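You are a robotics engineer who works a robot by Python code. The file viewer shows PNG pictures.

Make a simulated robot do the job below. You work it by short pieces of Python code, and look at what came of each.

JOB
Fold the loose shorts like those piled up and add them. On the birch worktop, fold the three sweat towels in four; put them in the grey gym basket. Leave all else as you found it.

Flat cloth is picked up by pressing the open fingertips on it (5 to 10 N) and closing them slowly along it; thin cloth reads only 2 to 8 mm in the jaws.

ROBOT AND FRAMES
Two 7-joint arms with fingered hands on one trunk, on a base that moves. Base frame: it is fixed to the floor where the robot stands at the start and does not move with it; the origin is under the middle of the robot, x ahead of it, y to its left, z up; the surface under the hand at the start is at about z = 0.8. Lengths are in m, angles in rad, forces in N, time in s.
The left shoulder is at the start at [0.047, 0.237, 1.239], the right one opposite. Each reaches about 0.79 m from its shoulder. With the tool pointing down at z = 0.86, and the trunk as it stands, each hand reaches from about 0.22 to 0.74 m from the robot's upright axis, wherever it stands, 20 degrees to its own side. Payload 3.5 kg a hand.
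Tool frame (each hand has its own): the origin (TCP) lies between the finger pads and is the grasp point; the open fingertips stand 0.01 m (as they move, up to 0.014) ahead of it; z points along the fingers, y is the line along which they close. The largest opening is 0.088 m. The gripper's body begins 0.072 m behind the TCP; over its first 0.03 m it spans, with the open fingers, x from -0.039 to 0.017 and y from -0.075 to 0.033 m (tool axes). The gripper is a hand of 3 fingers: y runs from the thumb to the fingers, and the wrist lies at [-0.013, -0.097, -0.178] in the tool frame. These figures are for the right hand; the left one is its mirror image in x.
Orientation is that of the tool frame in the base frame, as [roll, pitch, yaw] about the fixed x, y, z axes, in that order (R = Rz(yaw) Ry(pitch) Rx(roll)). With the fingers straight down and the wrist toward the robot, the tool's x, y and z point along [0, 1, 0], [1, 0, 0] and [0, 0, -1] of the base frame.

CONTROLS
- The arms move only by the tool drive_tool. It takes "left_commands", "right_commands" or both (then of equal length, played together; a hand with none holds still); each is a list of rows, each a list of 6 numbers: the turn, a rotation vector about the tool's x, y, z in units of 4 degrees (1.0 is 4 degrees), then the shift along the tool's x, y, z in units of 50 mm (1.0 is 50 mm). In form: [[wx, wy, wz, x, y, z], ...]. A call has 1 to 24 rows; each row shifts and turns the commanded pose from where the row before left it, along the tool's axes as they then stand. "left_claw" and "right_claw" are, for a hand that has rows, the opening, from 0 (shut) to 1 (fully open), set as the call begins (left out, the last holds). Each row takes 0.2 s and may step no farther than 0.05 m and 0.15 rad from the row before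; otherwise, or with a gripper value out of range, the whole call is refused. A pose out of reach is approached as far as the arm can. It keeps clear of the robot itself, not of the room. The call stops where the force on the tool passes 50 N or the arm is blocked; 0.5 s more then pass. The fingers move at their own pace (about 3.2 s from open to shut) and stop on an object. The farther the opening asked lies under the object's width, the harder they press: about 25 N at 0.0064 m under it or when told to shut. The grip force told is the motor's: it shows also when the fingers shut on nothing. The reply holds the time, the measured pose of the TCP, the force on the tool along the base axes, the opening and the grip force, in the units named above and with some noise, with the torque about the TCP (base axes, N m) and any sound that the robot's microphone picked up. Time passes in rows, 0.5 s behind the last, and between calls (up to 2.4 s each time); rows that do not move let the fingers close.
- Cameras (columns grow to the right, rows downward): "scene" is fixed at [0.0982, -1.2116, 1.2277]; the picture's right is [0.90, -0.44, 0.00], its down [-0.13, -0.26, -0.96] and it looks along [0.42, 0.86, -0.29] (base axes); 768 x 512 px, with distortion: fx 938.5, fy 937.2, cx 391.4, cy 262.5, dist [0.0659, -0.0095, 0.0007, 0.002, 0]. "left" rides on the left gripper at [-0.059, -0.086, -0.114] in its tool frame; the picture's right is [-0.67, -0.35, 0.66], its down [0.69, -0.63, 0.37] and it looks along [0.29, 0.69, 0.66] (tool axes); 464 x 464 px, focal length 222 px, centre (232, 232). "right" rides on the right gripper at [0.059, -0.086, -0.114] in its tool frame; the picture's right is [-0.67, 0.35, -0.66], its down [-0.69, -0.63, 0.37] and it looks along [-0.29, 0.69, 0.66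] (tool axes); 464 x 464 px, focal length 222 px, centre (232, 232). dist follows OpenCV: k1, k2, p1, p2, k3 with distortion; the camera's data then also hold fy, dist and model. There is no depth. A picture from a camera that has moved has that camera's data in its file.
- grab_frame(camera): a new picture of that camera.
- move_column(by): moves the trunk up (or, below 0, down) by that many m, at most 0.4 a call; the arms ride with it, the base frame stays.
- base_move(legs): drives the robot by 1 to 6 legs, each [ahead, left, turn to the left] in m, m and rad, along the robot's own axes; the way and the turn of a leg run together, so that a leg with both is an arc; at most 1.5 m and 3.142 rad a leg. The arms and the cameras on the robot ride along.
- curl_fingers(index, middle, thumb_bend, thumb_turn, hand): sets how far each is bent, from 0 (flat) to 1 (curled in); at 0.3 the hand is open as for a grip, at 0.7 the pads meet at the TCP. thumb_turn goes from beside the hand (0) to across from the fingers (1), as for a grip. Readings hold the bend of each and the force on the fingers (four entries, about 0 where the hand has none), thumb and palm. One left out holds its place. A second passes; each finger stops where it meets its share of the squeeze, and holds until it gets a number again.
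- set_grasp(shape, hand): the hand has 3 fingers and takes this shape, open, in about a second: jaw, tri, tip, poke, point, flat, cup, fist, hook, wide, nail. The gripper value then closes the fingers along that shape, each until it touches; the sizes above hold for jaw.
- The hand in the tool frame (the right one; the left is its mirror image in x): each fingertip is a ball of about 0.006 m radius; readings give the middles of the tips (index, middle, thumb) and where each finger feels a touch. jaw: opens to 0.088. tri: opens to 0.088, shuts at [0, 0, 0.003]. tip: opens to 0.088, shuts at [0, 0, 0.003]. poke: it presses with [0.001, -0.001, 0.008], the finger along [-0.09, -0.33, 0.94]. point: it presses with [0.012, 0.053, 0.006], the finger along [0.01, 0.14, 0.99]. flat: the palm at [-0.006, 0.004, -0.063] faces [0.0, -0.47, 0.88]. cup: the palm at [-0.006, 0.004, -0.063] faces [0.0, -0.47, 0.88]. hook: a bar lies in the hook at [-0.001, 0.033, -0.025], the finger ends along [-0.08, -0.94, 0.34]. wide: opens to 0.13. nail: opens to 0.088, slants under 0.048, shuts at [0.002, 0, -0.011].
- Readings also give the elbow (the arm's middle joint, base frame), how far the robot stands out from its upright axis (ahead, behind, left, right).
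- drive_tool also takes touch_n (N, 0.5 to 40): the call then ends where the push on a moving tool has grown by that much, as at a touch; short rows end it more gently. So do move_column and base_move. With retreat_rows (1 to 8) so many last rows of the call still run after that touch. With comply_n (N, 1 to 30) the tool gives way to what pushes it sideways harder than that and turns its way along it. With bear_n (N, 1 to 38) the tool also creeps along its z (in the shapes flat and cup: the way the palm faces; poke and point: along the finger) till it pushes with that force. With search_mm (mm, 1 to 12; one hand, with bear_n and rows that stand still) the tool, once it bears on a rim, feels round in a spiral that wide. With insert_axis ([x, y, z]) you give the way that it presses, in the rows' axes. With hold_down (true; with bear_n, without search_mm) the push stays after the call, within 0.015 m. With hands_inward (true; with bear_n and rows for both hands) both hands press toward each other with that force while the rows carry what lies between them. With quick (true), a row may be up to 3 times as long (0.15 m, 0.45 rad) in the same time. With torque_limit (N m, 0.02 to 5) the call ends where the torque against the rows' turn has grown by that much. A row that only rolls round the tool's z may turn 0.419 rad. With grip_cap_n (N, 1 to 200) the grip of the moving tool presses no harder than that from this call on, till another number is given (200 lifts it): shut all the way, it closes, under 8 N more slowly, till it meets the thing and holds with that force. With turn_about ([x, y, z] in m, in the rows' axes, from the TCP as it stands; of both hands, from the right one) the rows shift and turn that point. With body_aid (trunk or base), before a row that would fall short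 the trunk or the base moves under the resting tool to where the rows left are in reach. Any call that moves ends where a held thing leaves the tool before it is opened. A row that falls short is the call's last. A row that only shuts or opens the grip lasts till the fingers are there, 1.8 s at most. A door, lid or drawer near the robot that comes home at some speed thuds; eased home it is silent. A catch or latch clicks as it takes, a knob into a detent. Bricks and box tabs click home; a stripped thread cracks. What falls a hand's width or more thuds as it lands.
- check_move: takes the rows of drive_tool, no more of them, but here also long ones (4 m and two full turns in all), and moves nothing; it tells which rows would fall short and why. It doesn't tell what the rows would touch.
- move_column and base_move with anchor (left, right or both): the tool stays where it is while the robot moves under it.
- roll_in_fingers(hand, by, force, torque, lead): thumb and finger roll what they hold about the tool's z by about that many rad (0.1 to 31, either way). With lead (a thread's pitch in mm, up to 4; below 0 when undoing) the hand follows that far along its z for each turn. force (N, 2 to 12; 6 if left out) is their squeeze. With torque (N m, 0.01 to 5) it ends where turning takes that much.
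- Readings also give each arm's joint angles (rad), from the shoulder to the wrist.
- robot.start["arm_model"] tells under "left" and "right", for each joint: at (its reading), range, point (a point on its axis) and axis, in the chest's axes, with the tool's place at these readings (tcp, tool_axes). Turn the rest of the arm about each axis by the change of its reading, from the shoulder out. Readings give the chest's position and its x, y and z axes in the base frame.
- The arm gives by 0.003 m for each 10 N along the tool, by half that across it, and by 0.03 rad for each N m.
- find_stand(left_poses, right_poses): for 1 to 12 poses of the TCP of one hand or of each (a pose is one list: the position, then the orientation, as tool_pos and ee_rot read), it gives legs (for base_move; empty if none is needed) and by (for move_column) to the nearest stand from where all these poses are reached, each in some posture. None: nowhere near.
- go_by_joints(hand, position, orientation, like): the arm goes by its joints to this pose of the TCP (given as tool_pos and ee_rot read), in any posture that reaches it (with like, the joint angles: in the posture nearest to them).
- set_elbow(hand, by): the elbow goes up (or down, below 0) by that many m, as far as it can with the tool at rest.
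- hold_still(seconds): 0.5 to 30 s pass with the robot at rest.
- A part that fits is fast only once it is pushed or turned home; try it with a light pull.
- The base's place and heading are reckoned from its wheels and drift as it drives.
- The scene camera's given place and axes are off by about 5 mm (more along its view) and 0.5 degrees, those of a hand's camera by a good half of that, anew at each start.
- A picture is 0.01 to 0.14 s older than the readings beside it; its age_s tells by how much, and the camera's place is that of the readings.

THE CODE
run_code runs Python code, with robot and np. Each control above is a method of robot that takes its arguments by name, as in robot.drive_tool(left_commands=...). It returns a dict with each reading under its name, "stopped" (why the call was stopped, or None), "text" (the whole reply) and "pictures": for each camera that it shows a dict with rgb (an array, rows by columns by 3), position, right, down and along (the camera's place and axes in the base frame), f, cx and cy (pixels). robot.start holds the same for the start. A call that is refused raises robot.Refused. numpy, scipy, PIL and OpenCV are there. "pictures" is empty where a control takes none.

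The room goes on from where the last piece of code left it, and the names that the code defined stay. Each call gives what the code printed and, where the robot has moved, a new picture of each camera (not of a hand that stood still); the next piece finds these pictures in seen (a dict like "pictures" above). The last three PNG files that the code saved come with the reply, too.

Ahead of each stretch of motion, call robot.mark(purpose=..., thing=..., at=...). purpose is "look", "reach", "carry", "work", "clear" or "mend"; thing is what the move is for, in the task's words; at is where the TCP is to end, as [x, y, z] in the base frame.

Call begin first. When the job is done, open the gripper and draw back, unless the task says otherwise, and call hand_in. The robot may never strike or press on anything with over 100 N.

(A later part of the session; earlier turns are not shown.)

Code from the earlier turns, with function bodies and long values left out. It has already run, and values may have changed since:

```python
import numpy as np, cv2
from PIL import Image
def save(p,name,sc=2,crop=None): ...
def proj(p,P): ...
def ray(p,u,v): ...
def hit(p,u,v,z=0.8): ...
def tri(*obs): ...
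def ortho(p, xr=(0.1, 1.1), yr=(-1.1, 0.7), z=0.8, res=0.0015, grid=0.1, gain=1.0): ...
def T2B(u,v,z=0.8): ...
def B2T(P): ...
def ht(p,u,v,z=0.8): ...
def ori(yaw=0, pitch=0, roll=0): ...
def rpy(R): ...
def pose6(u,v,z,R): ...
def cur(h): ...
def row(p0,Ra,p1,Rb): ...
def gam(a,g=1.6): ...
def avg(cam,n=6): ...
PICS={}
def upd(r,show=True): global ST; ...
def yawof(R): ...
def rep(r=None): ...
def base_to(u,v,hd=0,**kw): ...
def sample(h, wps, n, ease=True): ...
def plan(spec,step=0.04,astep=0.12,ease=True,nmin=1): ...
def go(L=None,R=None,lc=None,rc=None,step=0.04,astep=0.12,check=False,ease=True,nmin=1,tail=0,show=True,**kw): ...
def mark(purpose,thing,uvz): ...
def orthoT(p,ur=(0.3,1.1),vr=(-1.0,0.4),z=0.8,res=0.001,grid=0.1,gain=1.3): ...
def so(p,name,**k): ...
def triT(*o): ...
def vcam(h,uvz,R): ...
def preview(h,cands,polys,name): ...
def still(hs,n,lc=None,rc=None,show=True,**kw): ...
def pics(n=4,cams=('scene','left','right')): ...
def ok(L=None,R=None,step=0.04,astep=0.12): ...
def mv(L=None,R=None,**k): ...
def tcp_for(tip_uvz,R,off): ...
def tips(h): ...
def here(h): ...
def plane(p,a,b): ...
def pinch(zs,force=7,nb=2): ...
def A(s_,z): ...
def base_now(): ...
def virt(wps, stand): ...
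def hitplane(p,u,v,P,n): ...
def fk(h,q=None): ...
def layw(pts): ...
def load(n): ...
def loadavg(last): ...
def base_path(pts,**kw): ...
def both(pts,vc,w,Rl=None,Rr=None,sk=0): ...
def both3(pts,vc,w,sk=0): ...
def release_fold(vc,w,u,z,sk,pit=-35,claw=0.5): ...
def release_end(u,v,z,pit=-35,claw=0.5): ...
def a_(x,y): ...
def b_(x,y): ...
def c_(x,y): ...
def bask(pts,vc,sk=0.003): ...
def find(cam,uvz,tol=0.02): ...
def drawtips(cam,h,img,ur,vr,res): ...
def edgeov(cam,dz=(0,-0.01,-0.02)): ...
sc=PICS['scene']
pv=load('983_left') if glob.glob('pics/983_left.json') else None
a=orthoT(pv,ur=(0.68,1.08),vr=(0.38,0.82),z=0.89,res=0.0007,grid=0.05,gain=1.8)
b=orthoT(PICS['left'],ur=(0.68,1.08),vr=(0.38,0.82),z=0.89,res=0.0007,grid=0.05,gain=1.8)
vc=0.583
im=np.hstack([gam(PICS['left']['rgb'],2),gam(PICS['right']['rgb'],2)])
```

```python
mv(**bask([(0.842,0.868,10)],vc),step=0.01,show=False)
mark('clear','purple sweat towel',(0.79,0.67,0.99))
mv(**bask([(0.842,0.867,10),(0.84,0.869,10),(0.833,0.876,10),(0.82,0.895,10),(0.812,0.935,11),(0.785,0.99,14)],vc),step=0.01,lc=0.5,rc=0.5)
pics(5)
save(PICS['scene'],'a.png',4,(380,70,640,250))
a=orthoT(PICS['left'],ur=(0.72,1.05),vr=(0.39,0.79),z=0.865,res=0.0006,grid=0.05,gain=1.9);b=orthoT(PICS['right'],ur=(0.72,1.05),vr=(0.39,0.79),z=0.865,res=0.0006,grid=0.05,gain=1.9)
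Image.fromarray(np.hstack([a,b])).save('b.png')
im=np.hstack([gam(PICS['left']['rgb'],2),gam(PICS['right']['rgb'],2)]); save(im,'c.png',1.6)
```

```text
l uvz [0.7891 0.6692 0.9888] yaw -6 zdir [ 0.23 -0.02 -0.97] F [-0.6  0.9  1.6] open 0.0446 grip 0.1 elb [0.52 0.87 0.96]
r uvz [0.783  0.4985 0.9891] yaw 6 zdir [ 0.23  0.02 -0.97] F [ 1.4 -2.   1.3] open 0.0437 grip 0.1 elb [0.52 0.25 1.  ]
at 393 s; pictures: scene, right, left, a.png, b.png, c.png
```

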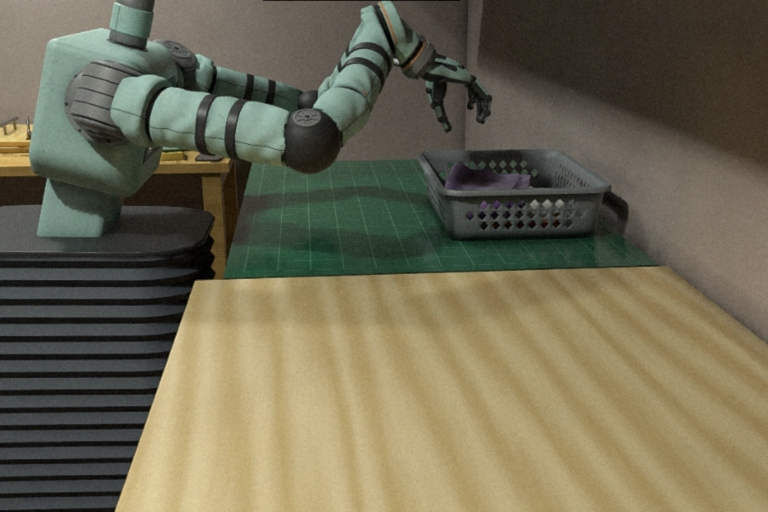

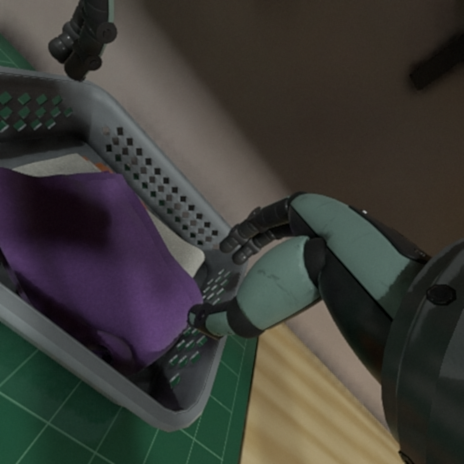

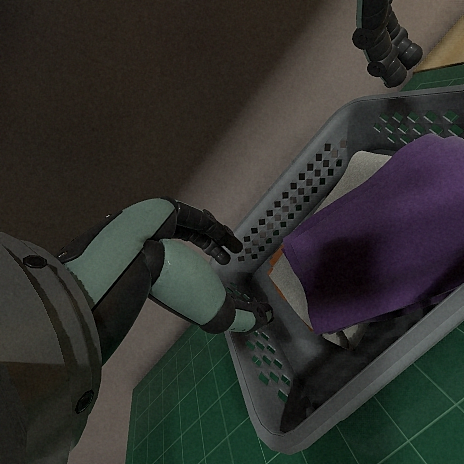

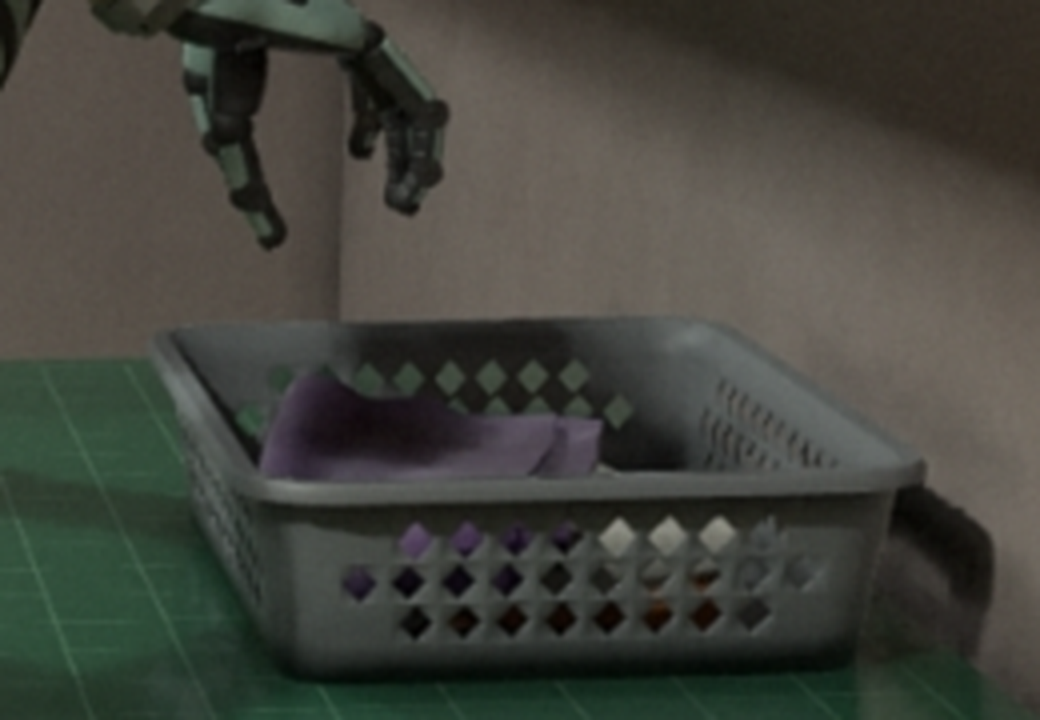

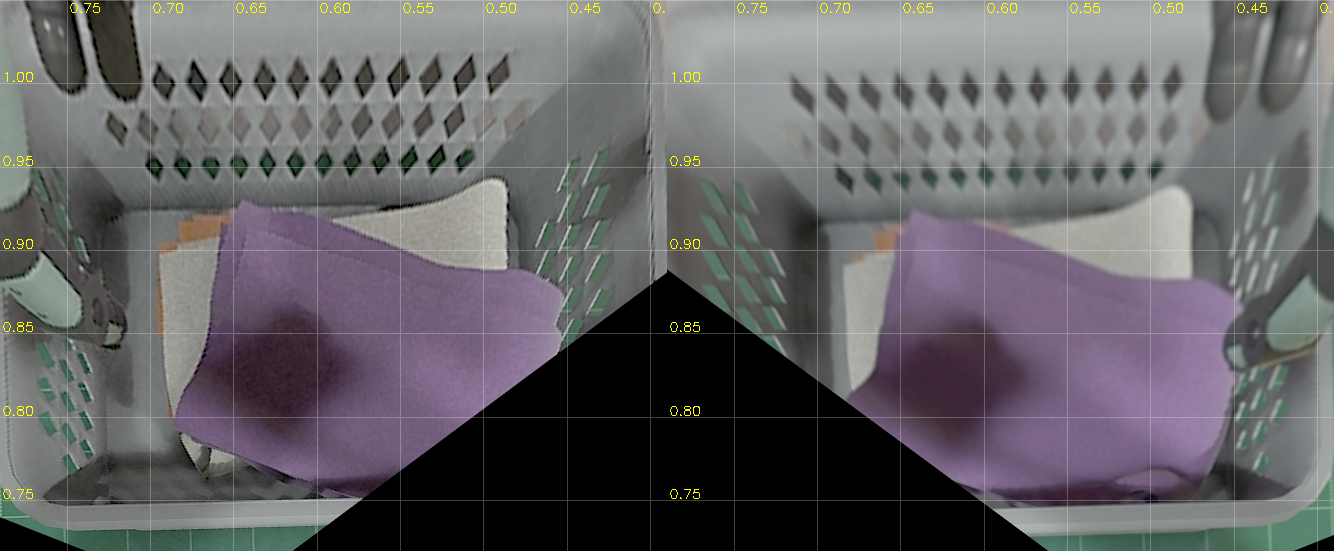

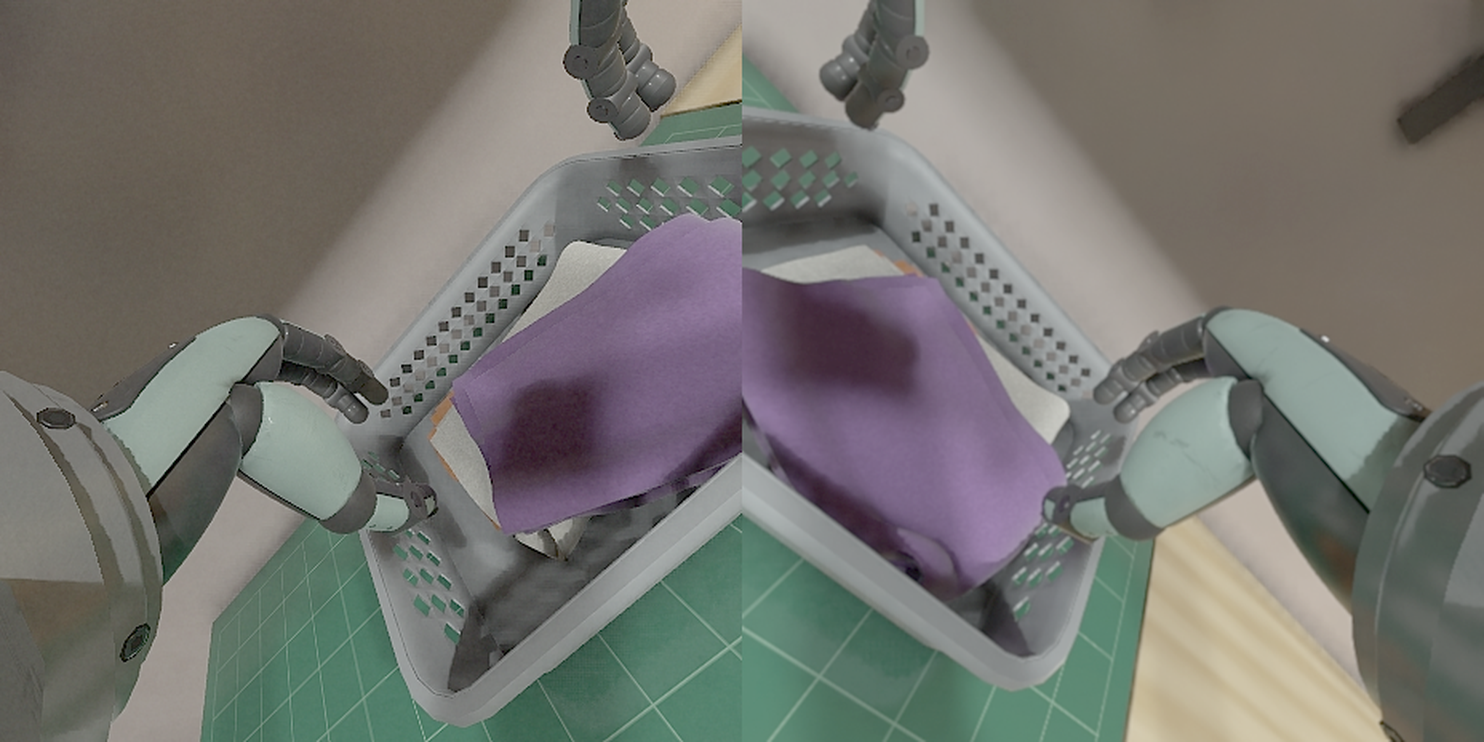

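```python
pics(8,('left','right'))
pL,pR=PICS['left'],PICS['right']
save(gam(pR['rgb'],2.4),'a.png',4,(0,150,250,430)); save(gam(pL['rgb'],2.4),'b.png',4,(250,110,464,370))
for yw,pt in ((75,0),(75,8),(60,5)):
    print(yw,pt,ok(R=[((0.81,0.47,0.97),ori(45,8)),((0.83,0.48,0.92),ori(yw,pt)),((0.83,0.48,0.86),ori(yw,pt)),((0.875,0.495,0.875),ori(yw+12,pt))]))
```

```text
CHECK: right hand would fall short: row 14, 15 (row 14: the arm is stretched; short by 0.023 m and 0.105 rad; no clear posture reaches the last pose from here; it does with the base 0.1 m ahead and 0.0 to the left; with body_aid the robot looks for a place from which the rows are in reach)
75 0 False
CHECK: right hand would fall short: row 14, 15 (row 14: the arm is stretched; short by 0.02 m and 0.07 rad; no clear posture reaches the last pose from here; it does with the base 0.1 m ahead and 0.0 to the left; with body_aid the robot looks for a place from which the rows are in reach)
75 8 False
CHECK: right hand would fall short: row 13 (row 13: the arm is stretched; short by 0.021 m and 0.052 rad; the last pose is in reach with the trunk moved by -0.05 m; with body_aid the robot looks for a place from which the rows are in reach)
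60 5 False
at 393 s; pictures: scene, a.png, b.png
```

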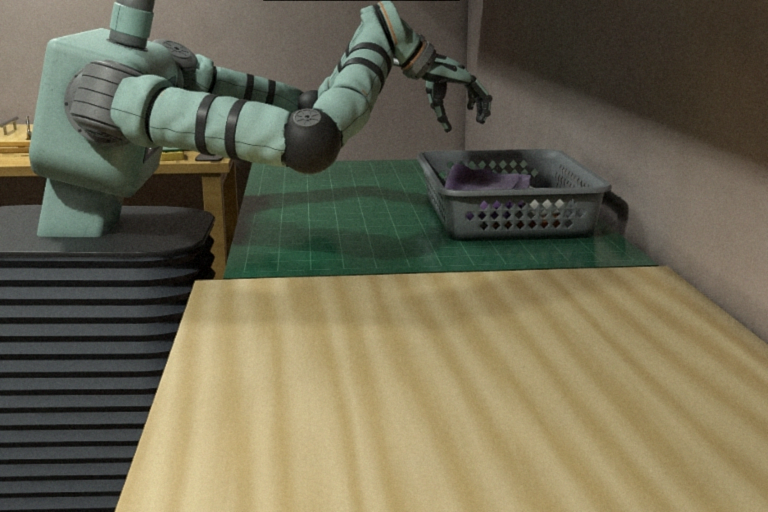

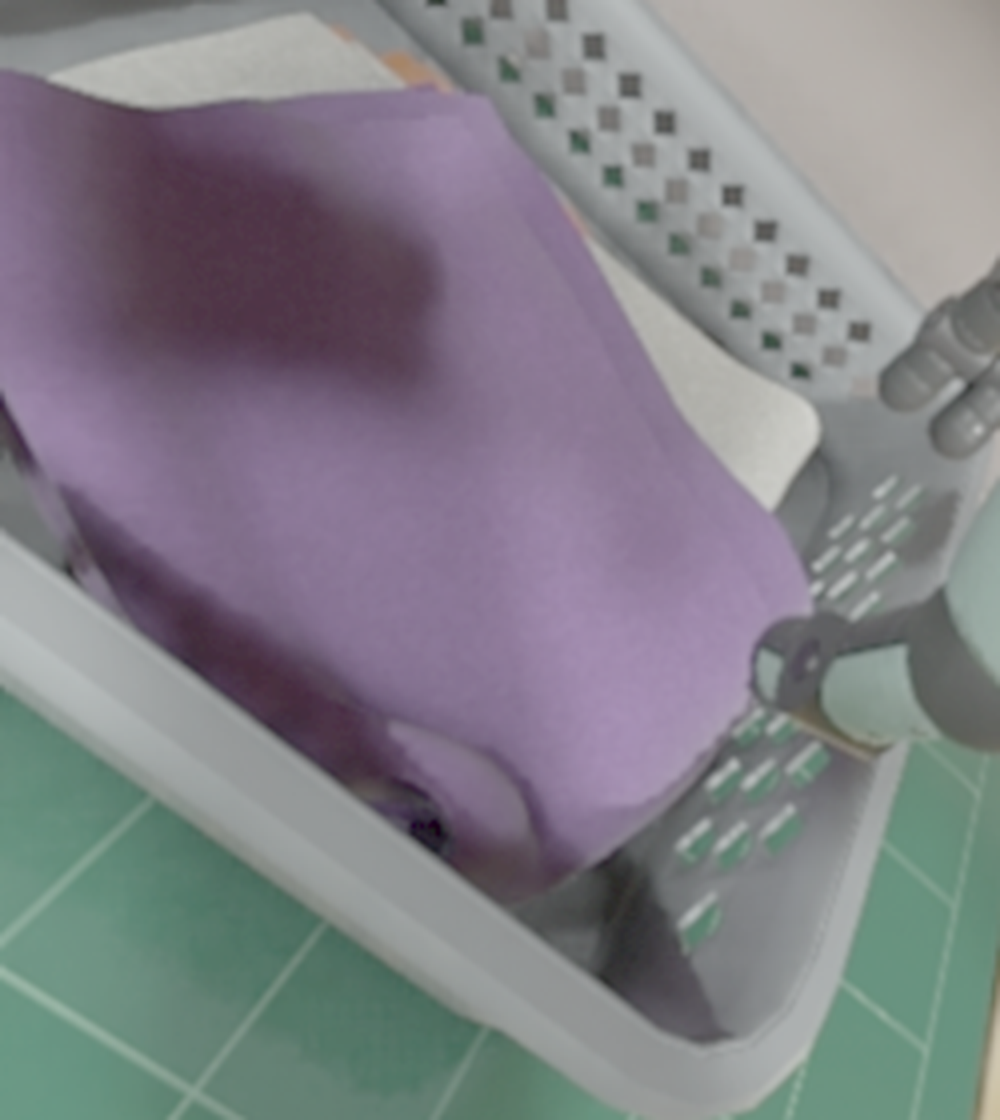

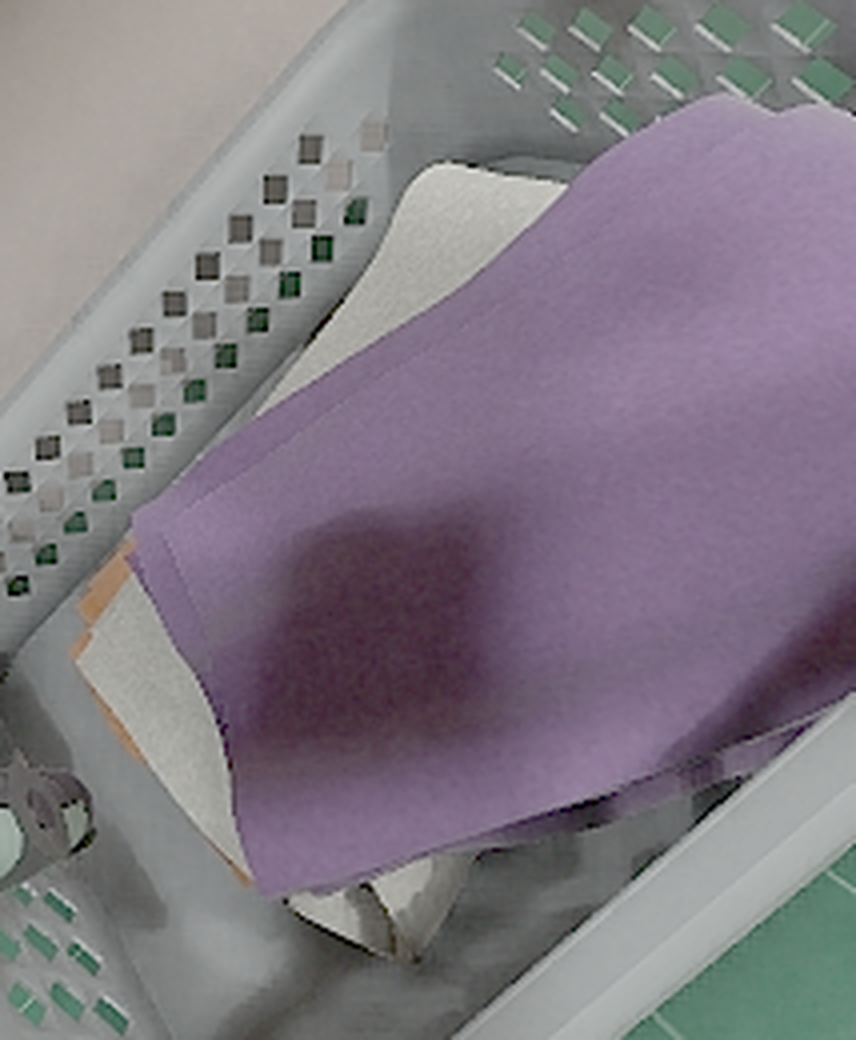

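```python
a=orthoT(pR,ur=(0.70,1.05),vr=(0.36,0.62),z=0.89,res=0.0005,grid=0.02,gain=2.2)
b=orthoT(pR,ur=(0.70,1.05),vr=(0.36,0.62),z=0.86,res=0.0005,grid=0.02,gain=2.2)
Image.fromarray(np.hstack([a,b])).save('b.png')
print('cam',B2T(pR['position']),B2T(pL['position']))
print('loop far corner',triT((pL,250+722/4,110+95/4),(pR,808/4,150+600/4)))
print('far-left corner',triT((pL,250+135/4,110+512/4),(pR,487/4,150+97/4)))
print('grey far-right',triT((pL,250+432/4,110+165/4),(pR,818/4,150+420/4)))
for yw,pt,rl in ((72,0,-20),(72,5,-15),(60,5,-15)):
    print(yw,pt,rl,ok(R=[((0.81,0.47,0.97),ori(45,8,rl/2)),((0.83,0.48,0.92),ori(yw,pt,rl)),((0.83,0.48,0.86),ori(yw,pt,rl)),((0.878,0.495,0.875),ori(yw+12,pt,rl))]))
```

```text
cam [0.6674344  0.54504632 1.0791    ] [0.67391346 0.62168412 1.0802    ]
loop far corner (array([0.8893, 0.4369, 0.8433]), [0.0011, 0.0011])
far-left corner (array([0.9312, 0.644 , 0.8607]), [0.0012, 0.0012])
grey far-right (array([0.9804, 0.4681, 0.8308]), [0.0011, 0.0011])
72 0 -20 True
CHECK: right hand would fall short: row 14 (row 14: the arm is stretched; short by 0.005 m and 0.017 rad; the last pose is in reach with the trunk moved by -0.05 m; with body_aid the robot looks for a place from which the rows are in reach)
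72 5 -15 False
60 5 -15 True
at 393 s; pictures: scene, b.png
```

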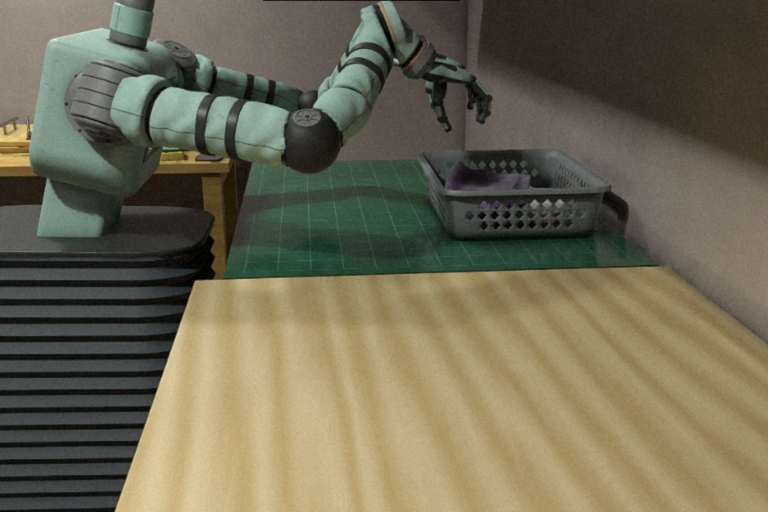

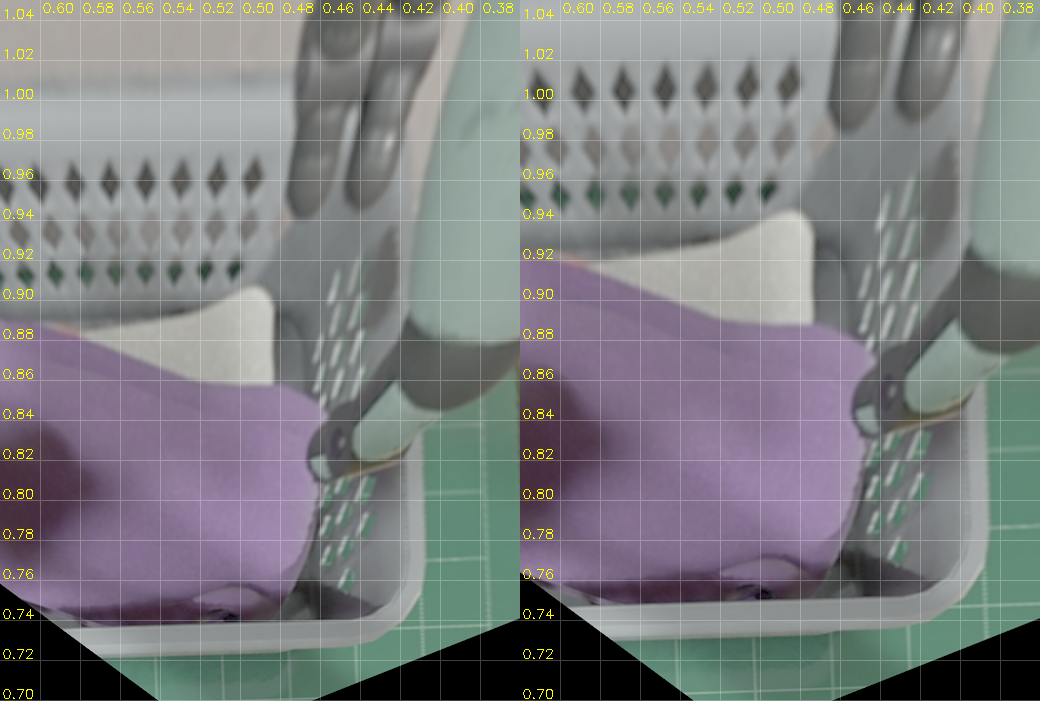

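```python
print(ok(R=[((0.83,0.492,0.92),ori(-4,8)),((0.84,0.49,0.853),ori(-8,6)),((0.89,0.492,0.855),ori(5,8))]))
mark('mend','purple sweat towel',(0.84,0.49,0.853))
mv(R=[((0.83,0.492,0.92),ori(-4,8)),((0.84,0.49,0.88),ori(-8,6)),((0.84,0.49,0.854),ori(-8,6))],step=0.018,tail=2)
pics(4,('left','right'))
im=np.hstack([gam(PICS['left']['rgb'],2.2),gam(PICS['right']['rgb'],2.2)]); save(im,'c.png',1.6)
print(tips('right'))
```

```text
True
l uvz [0.7891 0.6692 0.9891] yaw -6 zdir [ 0.23 -0.02 -0.97] F [-1.6  1.6  0.7] open 0.0446 grip 0.0 elb [0.52 0.87 0.96]
r uvz [0.8411 0.4899 0.8553] yaw -8 zdir [ 0.11 -0.01 -0.99] F [ 1.7 -1.6  3.8] open 0.0439 grip 0.1 elb [0.52 0.29 0.96]
[[0.8695 0.4911 0.855 ]
 [0.8677 0.4761 0.8551]
 [0.8137 0.494  0.8497]]
at 396 s; pictures: scene, right, c.png
```

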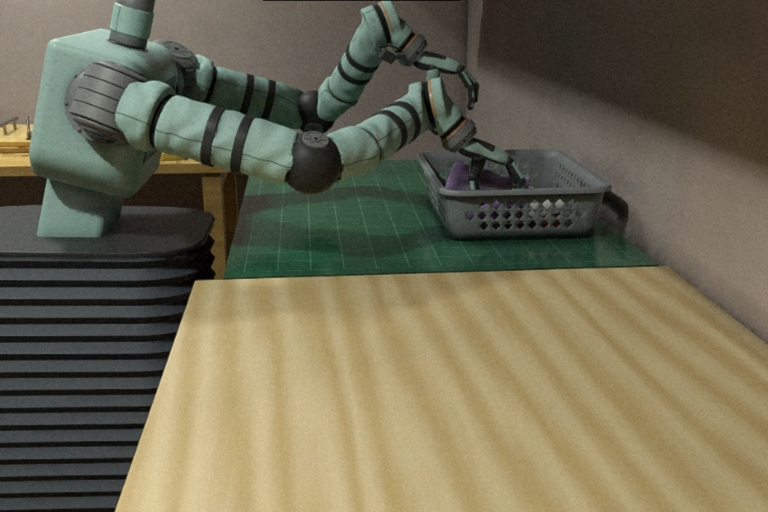

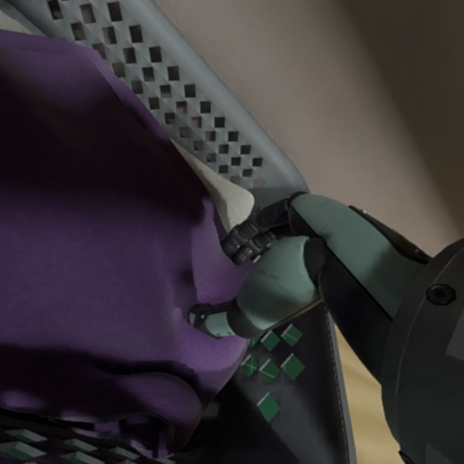

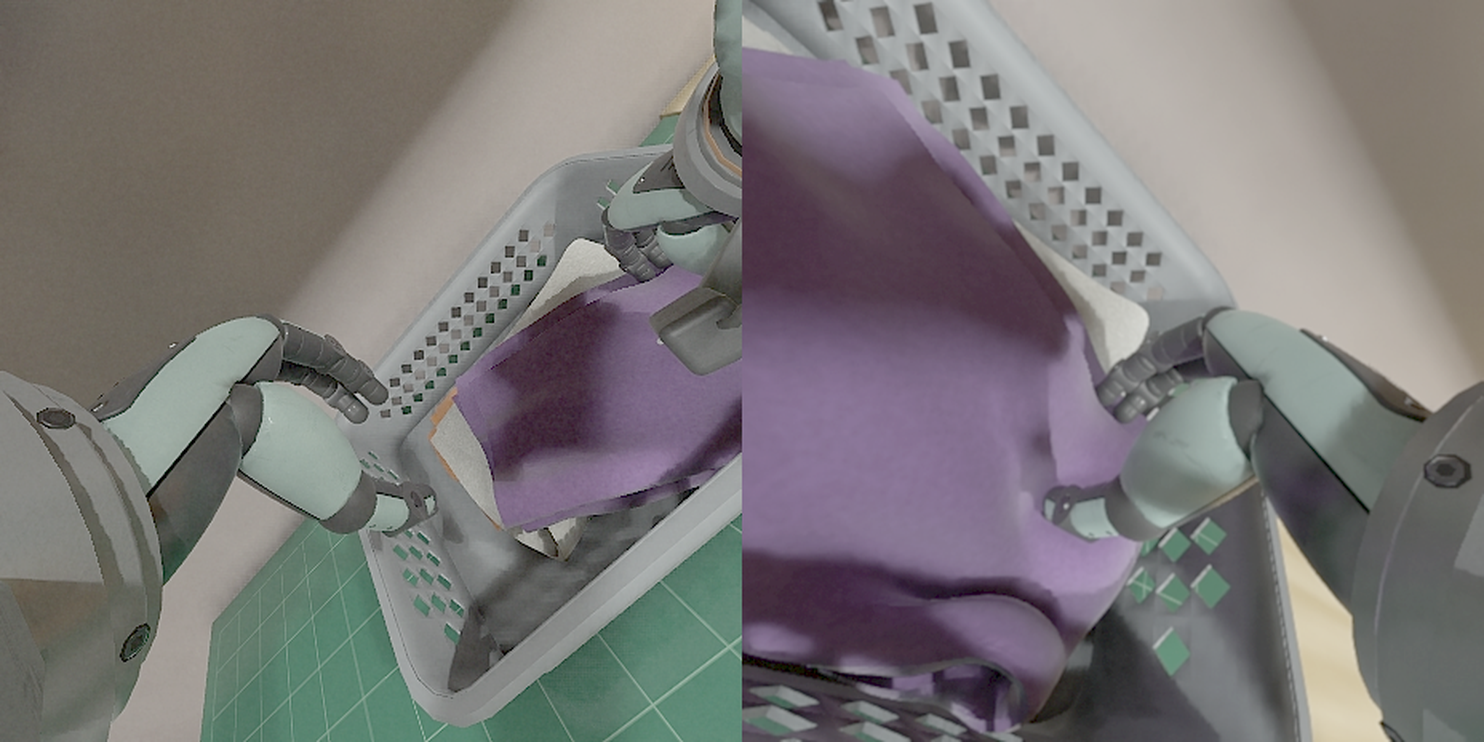

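```python
mark('mend','purple sweat towel',(0.89,0.492,0.856))
mv(R=[((0.866,0.491,0.855),ori(-2,6))],step=0.008)
pics(4,('left','right'))
im=np.hstack([gam(PICS['left']['rgb'],2.2),gam(PICS['right']['rgb'],2.2)]); save(im,'c.png',1.6)
a=orthoT(pL,ur=(0.72,1.02),vr=(0.42,0.76),z=0.85,res=0.0005,grid=0.05,gain=2.1);b=orthoT(PICS['left'],ur=(0.72,1.02),vr=(0.42,0.76),z=0.85,res=0.0005,grid=0.05,gain=2.1)
Image.fromarray(np.hstack([a,b])).save('b.png')
```

```text
l uvz [0.7891 0.6692 0.9892] yaw -6 zdir [ 0.23 -0.02 -0.97] F [-1.6  1.5  0.7] open 0.0446 grip 0.1 elb [0.52 0.87 0.96]
r uvz [0.8653 0.4918 0.855 ] yaw -2 zdir [ 0.11 -0.   -0.99] F [ 0.1 -0.2  3.1] open 0.0451 grip 0.0 elb [0.53 0.3  0.98]
at 397 s; pictures: scene, right, c.png, b.png
```

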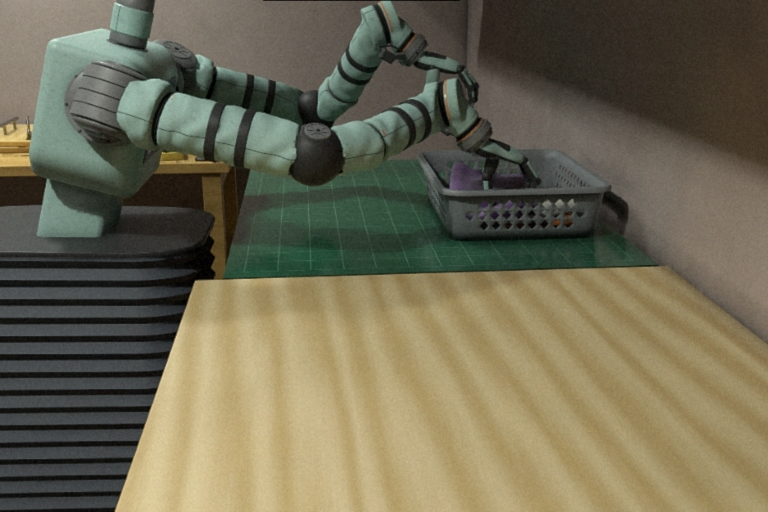

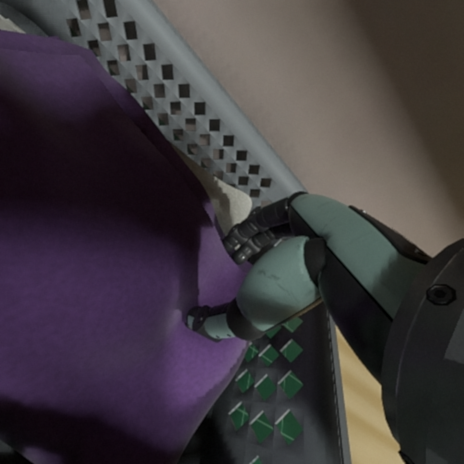

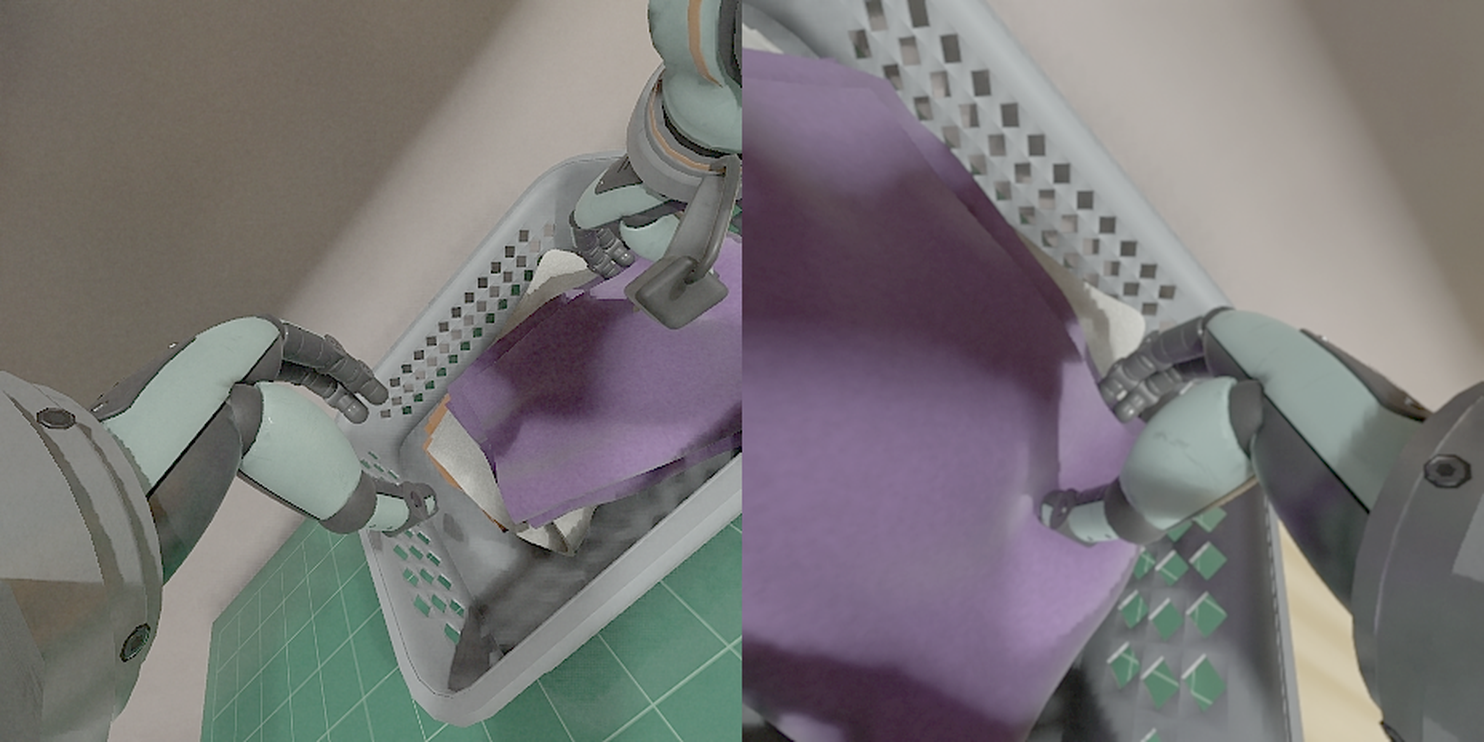

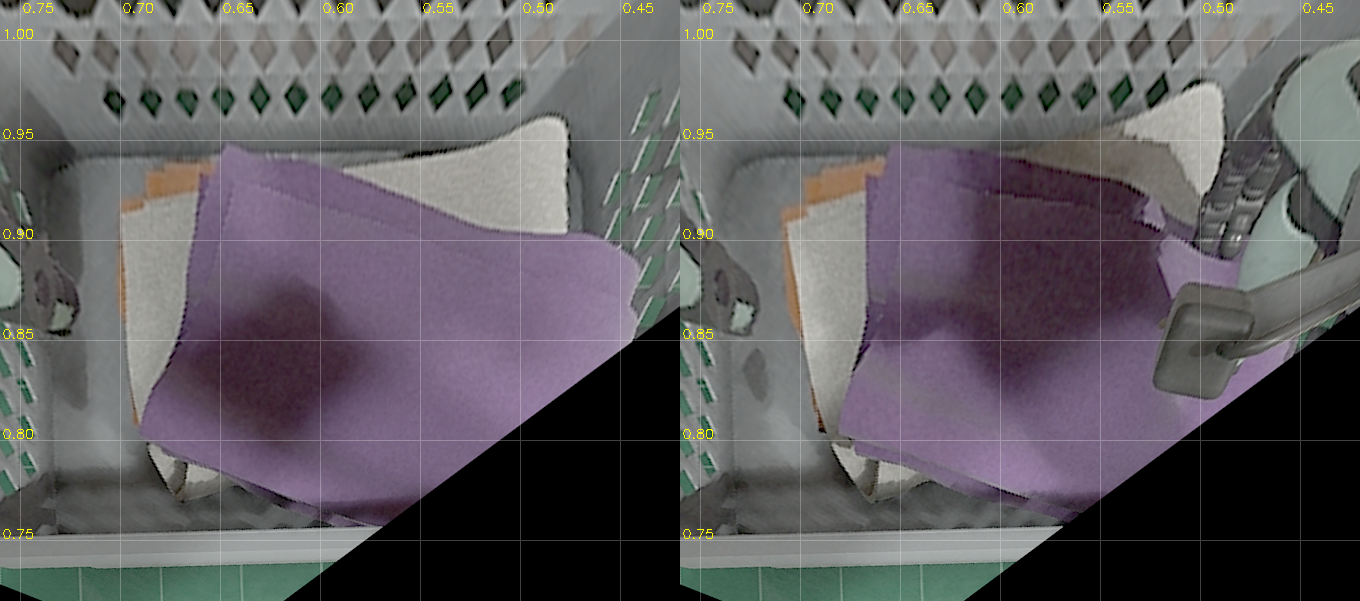

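```python
pL2=PICS['left']
mv(R=[((0.866,0.491,0.862),ori(-2,6)),((0.881,0.492,0.863),ori(2,6))],step=0.007)
pics(4,('left','right'))
im=np.hstack([gam(PICS['left']['rgb'],2.2),gam(PICS['right']['rgb'],2.2)]); save(im,'c.png',1.6)
a=orthoT(pL2,ur=(0.72,1.02),vr=(0.42,0.76),z=0.85,res=0.0005,grid=0.05,gain=2.1);b=orthoT(PICS['left'],ur=(0.72,1.02),vr=(0.42,0.76),z=0.85,res=0.0005,grid=0.05,gain=2.1)
Image.fromarray(np.hstack([a,b])).save('b.png')
```

```text
l uvz [0.7892 0.6692 0.9892] yaw -6 zdir [ 0.23 -0.02 -0.97] F [-1.6  1.5  0.7] open 0.0446 grip 0.1 elb [0.52 0.87 0.96]
r uvz [0.8816 0.4912 0.8623] yaw 2 zdir [ 0.11  0.   -0.99] F [ 0.9 -1.1  0.7] open 0.0432 grip 0.0 elb [0.53 0.31 0.99]
at 398 s; pictures: scene, right, c.png, b.png
```

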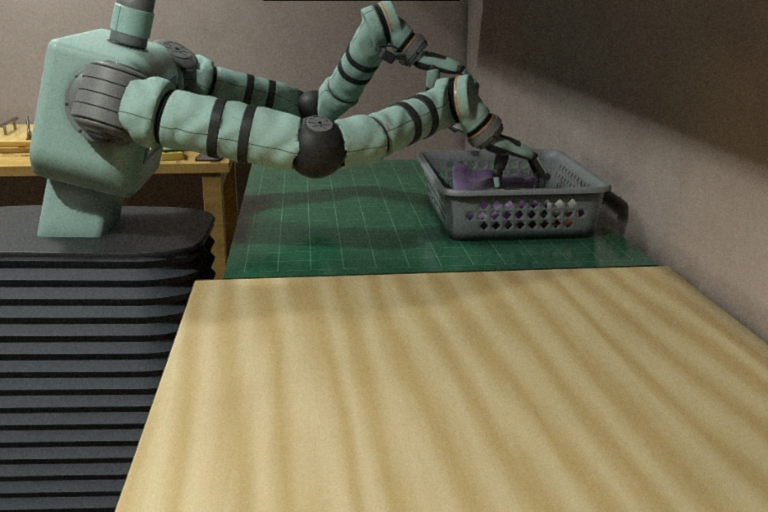

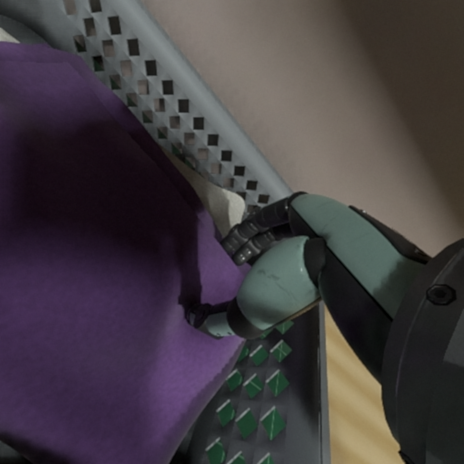

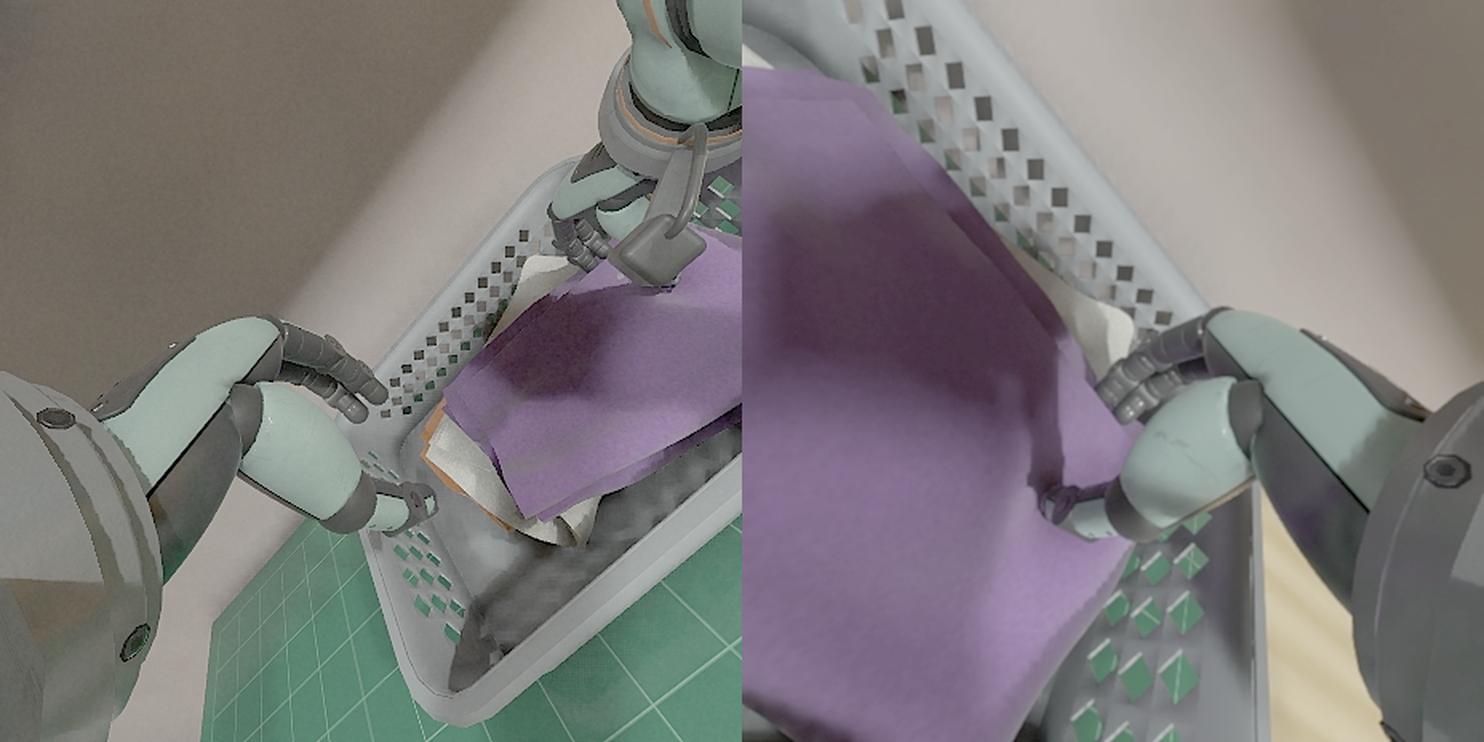

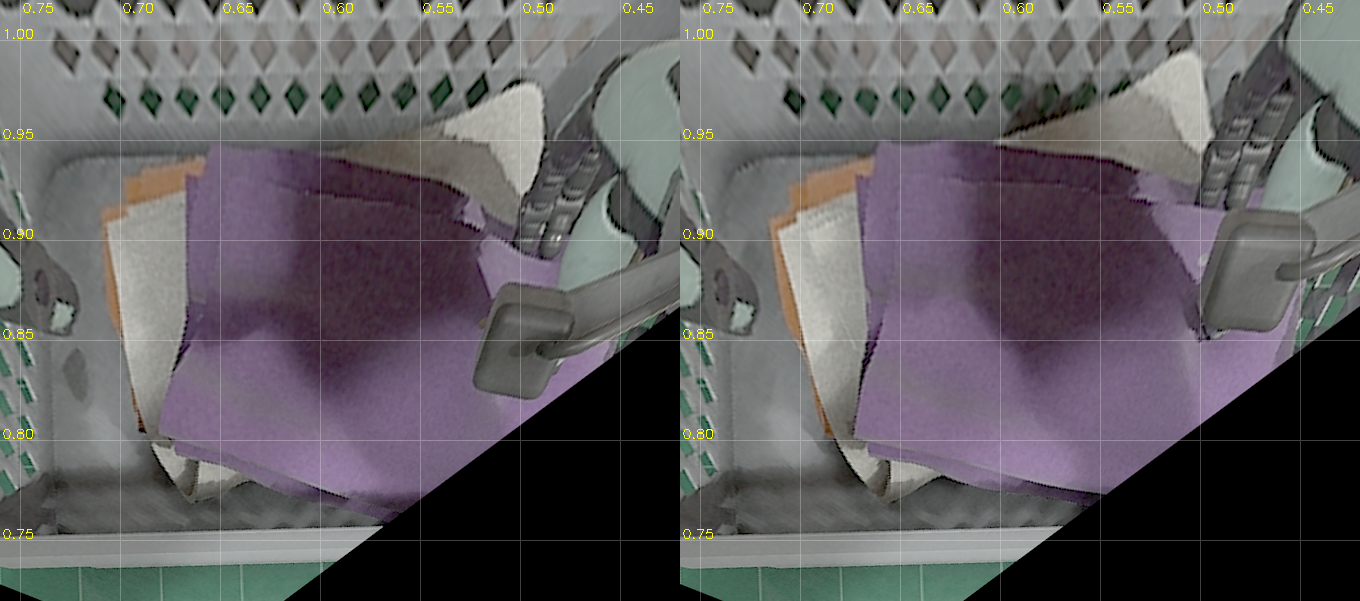

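```python
mark('clear','purple sweat towel',(0.785,0.48,0.99))
mv(R=[((0.871,0.491,0.863),ori(0,6)),((0.869,0.491,0.89),ori(0,6)),((0.84,0.485,0.94),ori(2,9)),((0.785,0.475,0.99),ori(6,12))],step=0.014)
pics(8)
pL3,pR3=PICS['left'],PICS['right']
im=np.hstack([gam(pL3['rgb'],2.2),gam(pR3['rgb'],2.2)]); save(im,'c.png',1.6)
a=orthoT(pL3,ur=(0.72,1.03),vr=(0.40,0.76),z=0.85,res=0.0005,grid=0.05,gain=2.1);b=orthoT(pR3,ur=(0.72,1.03),vr=(0.40,0.76),z=0.85,res=0.0005,grid=0.05,gain=2.1)
Image.fromarray(np.hstack([a,b])).save('b.png')
save(gam(PICS['scene']['rgb'],1.4),'a.png',5,(410,130,630,250))
```

```text
l uvz [0.7894 0.669  0.989 ] yaw -6 zdir [ 0.23 -0.02 -0.97] F [-1.5  1.5  0.7] open 0.0446 grip 0.1 elb [0.52 0.87 0.96]
r uvz [0.7842 0.4744 0.99  ] yaw 6 zdir [ 0.2   0.02 -0.98] F [ 3.5 -0.2  0.3] open 0.043 grip 0.1 elb [0.52 0.23 1.01]
at 402 s; pictures: scene, right, c.png, b.png, a.png
```

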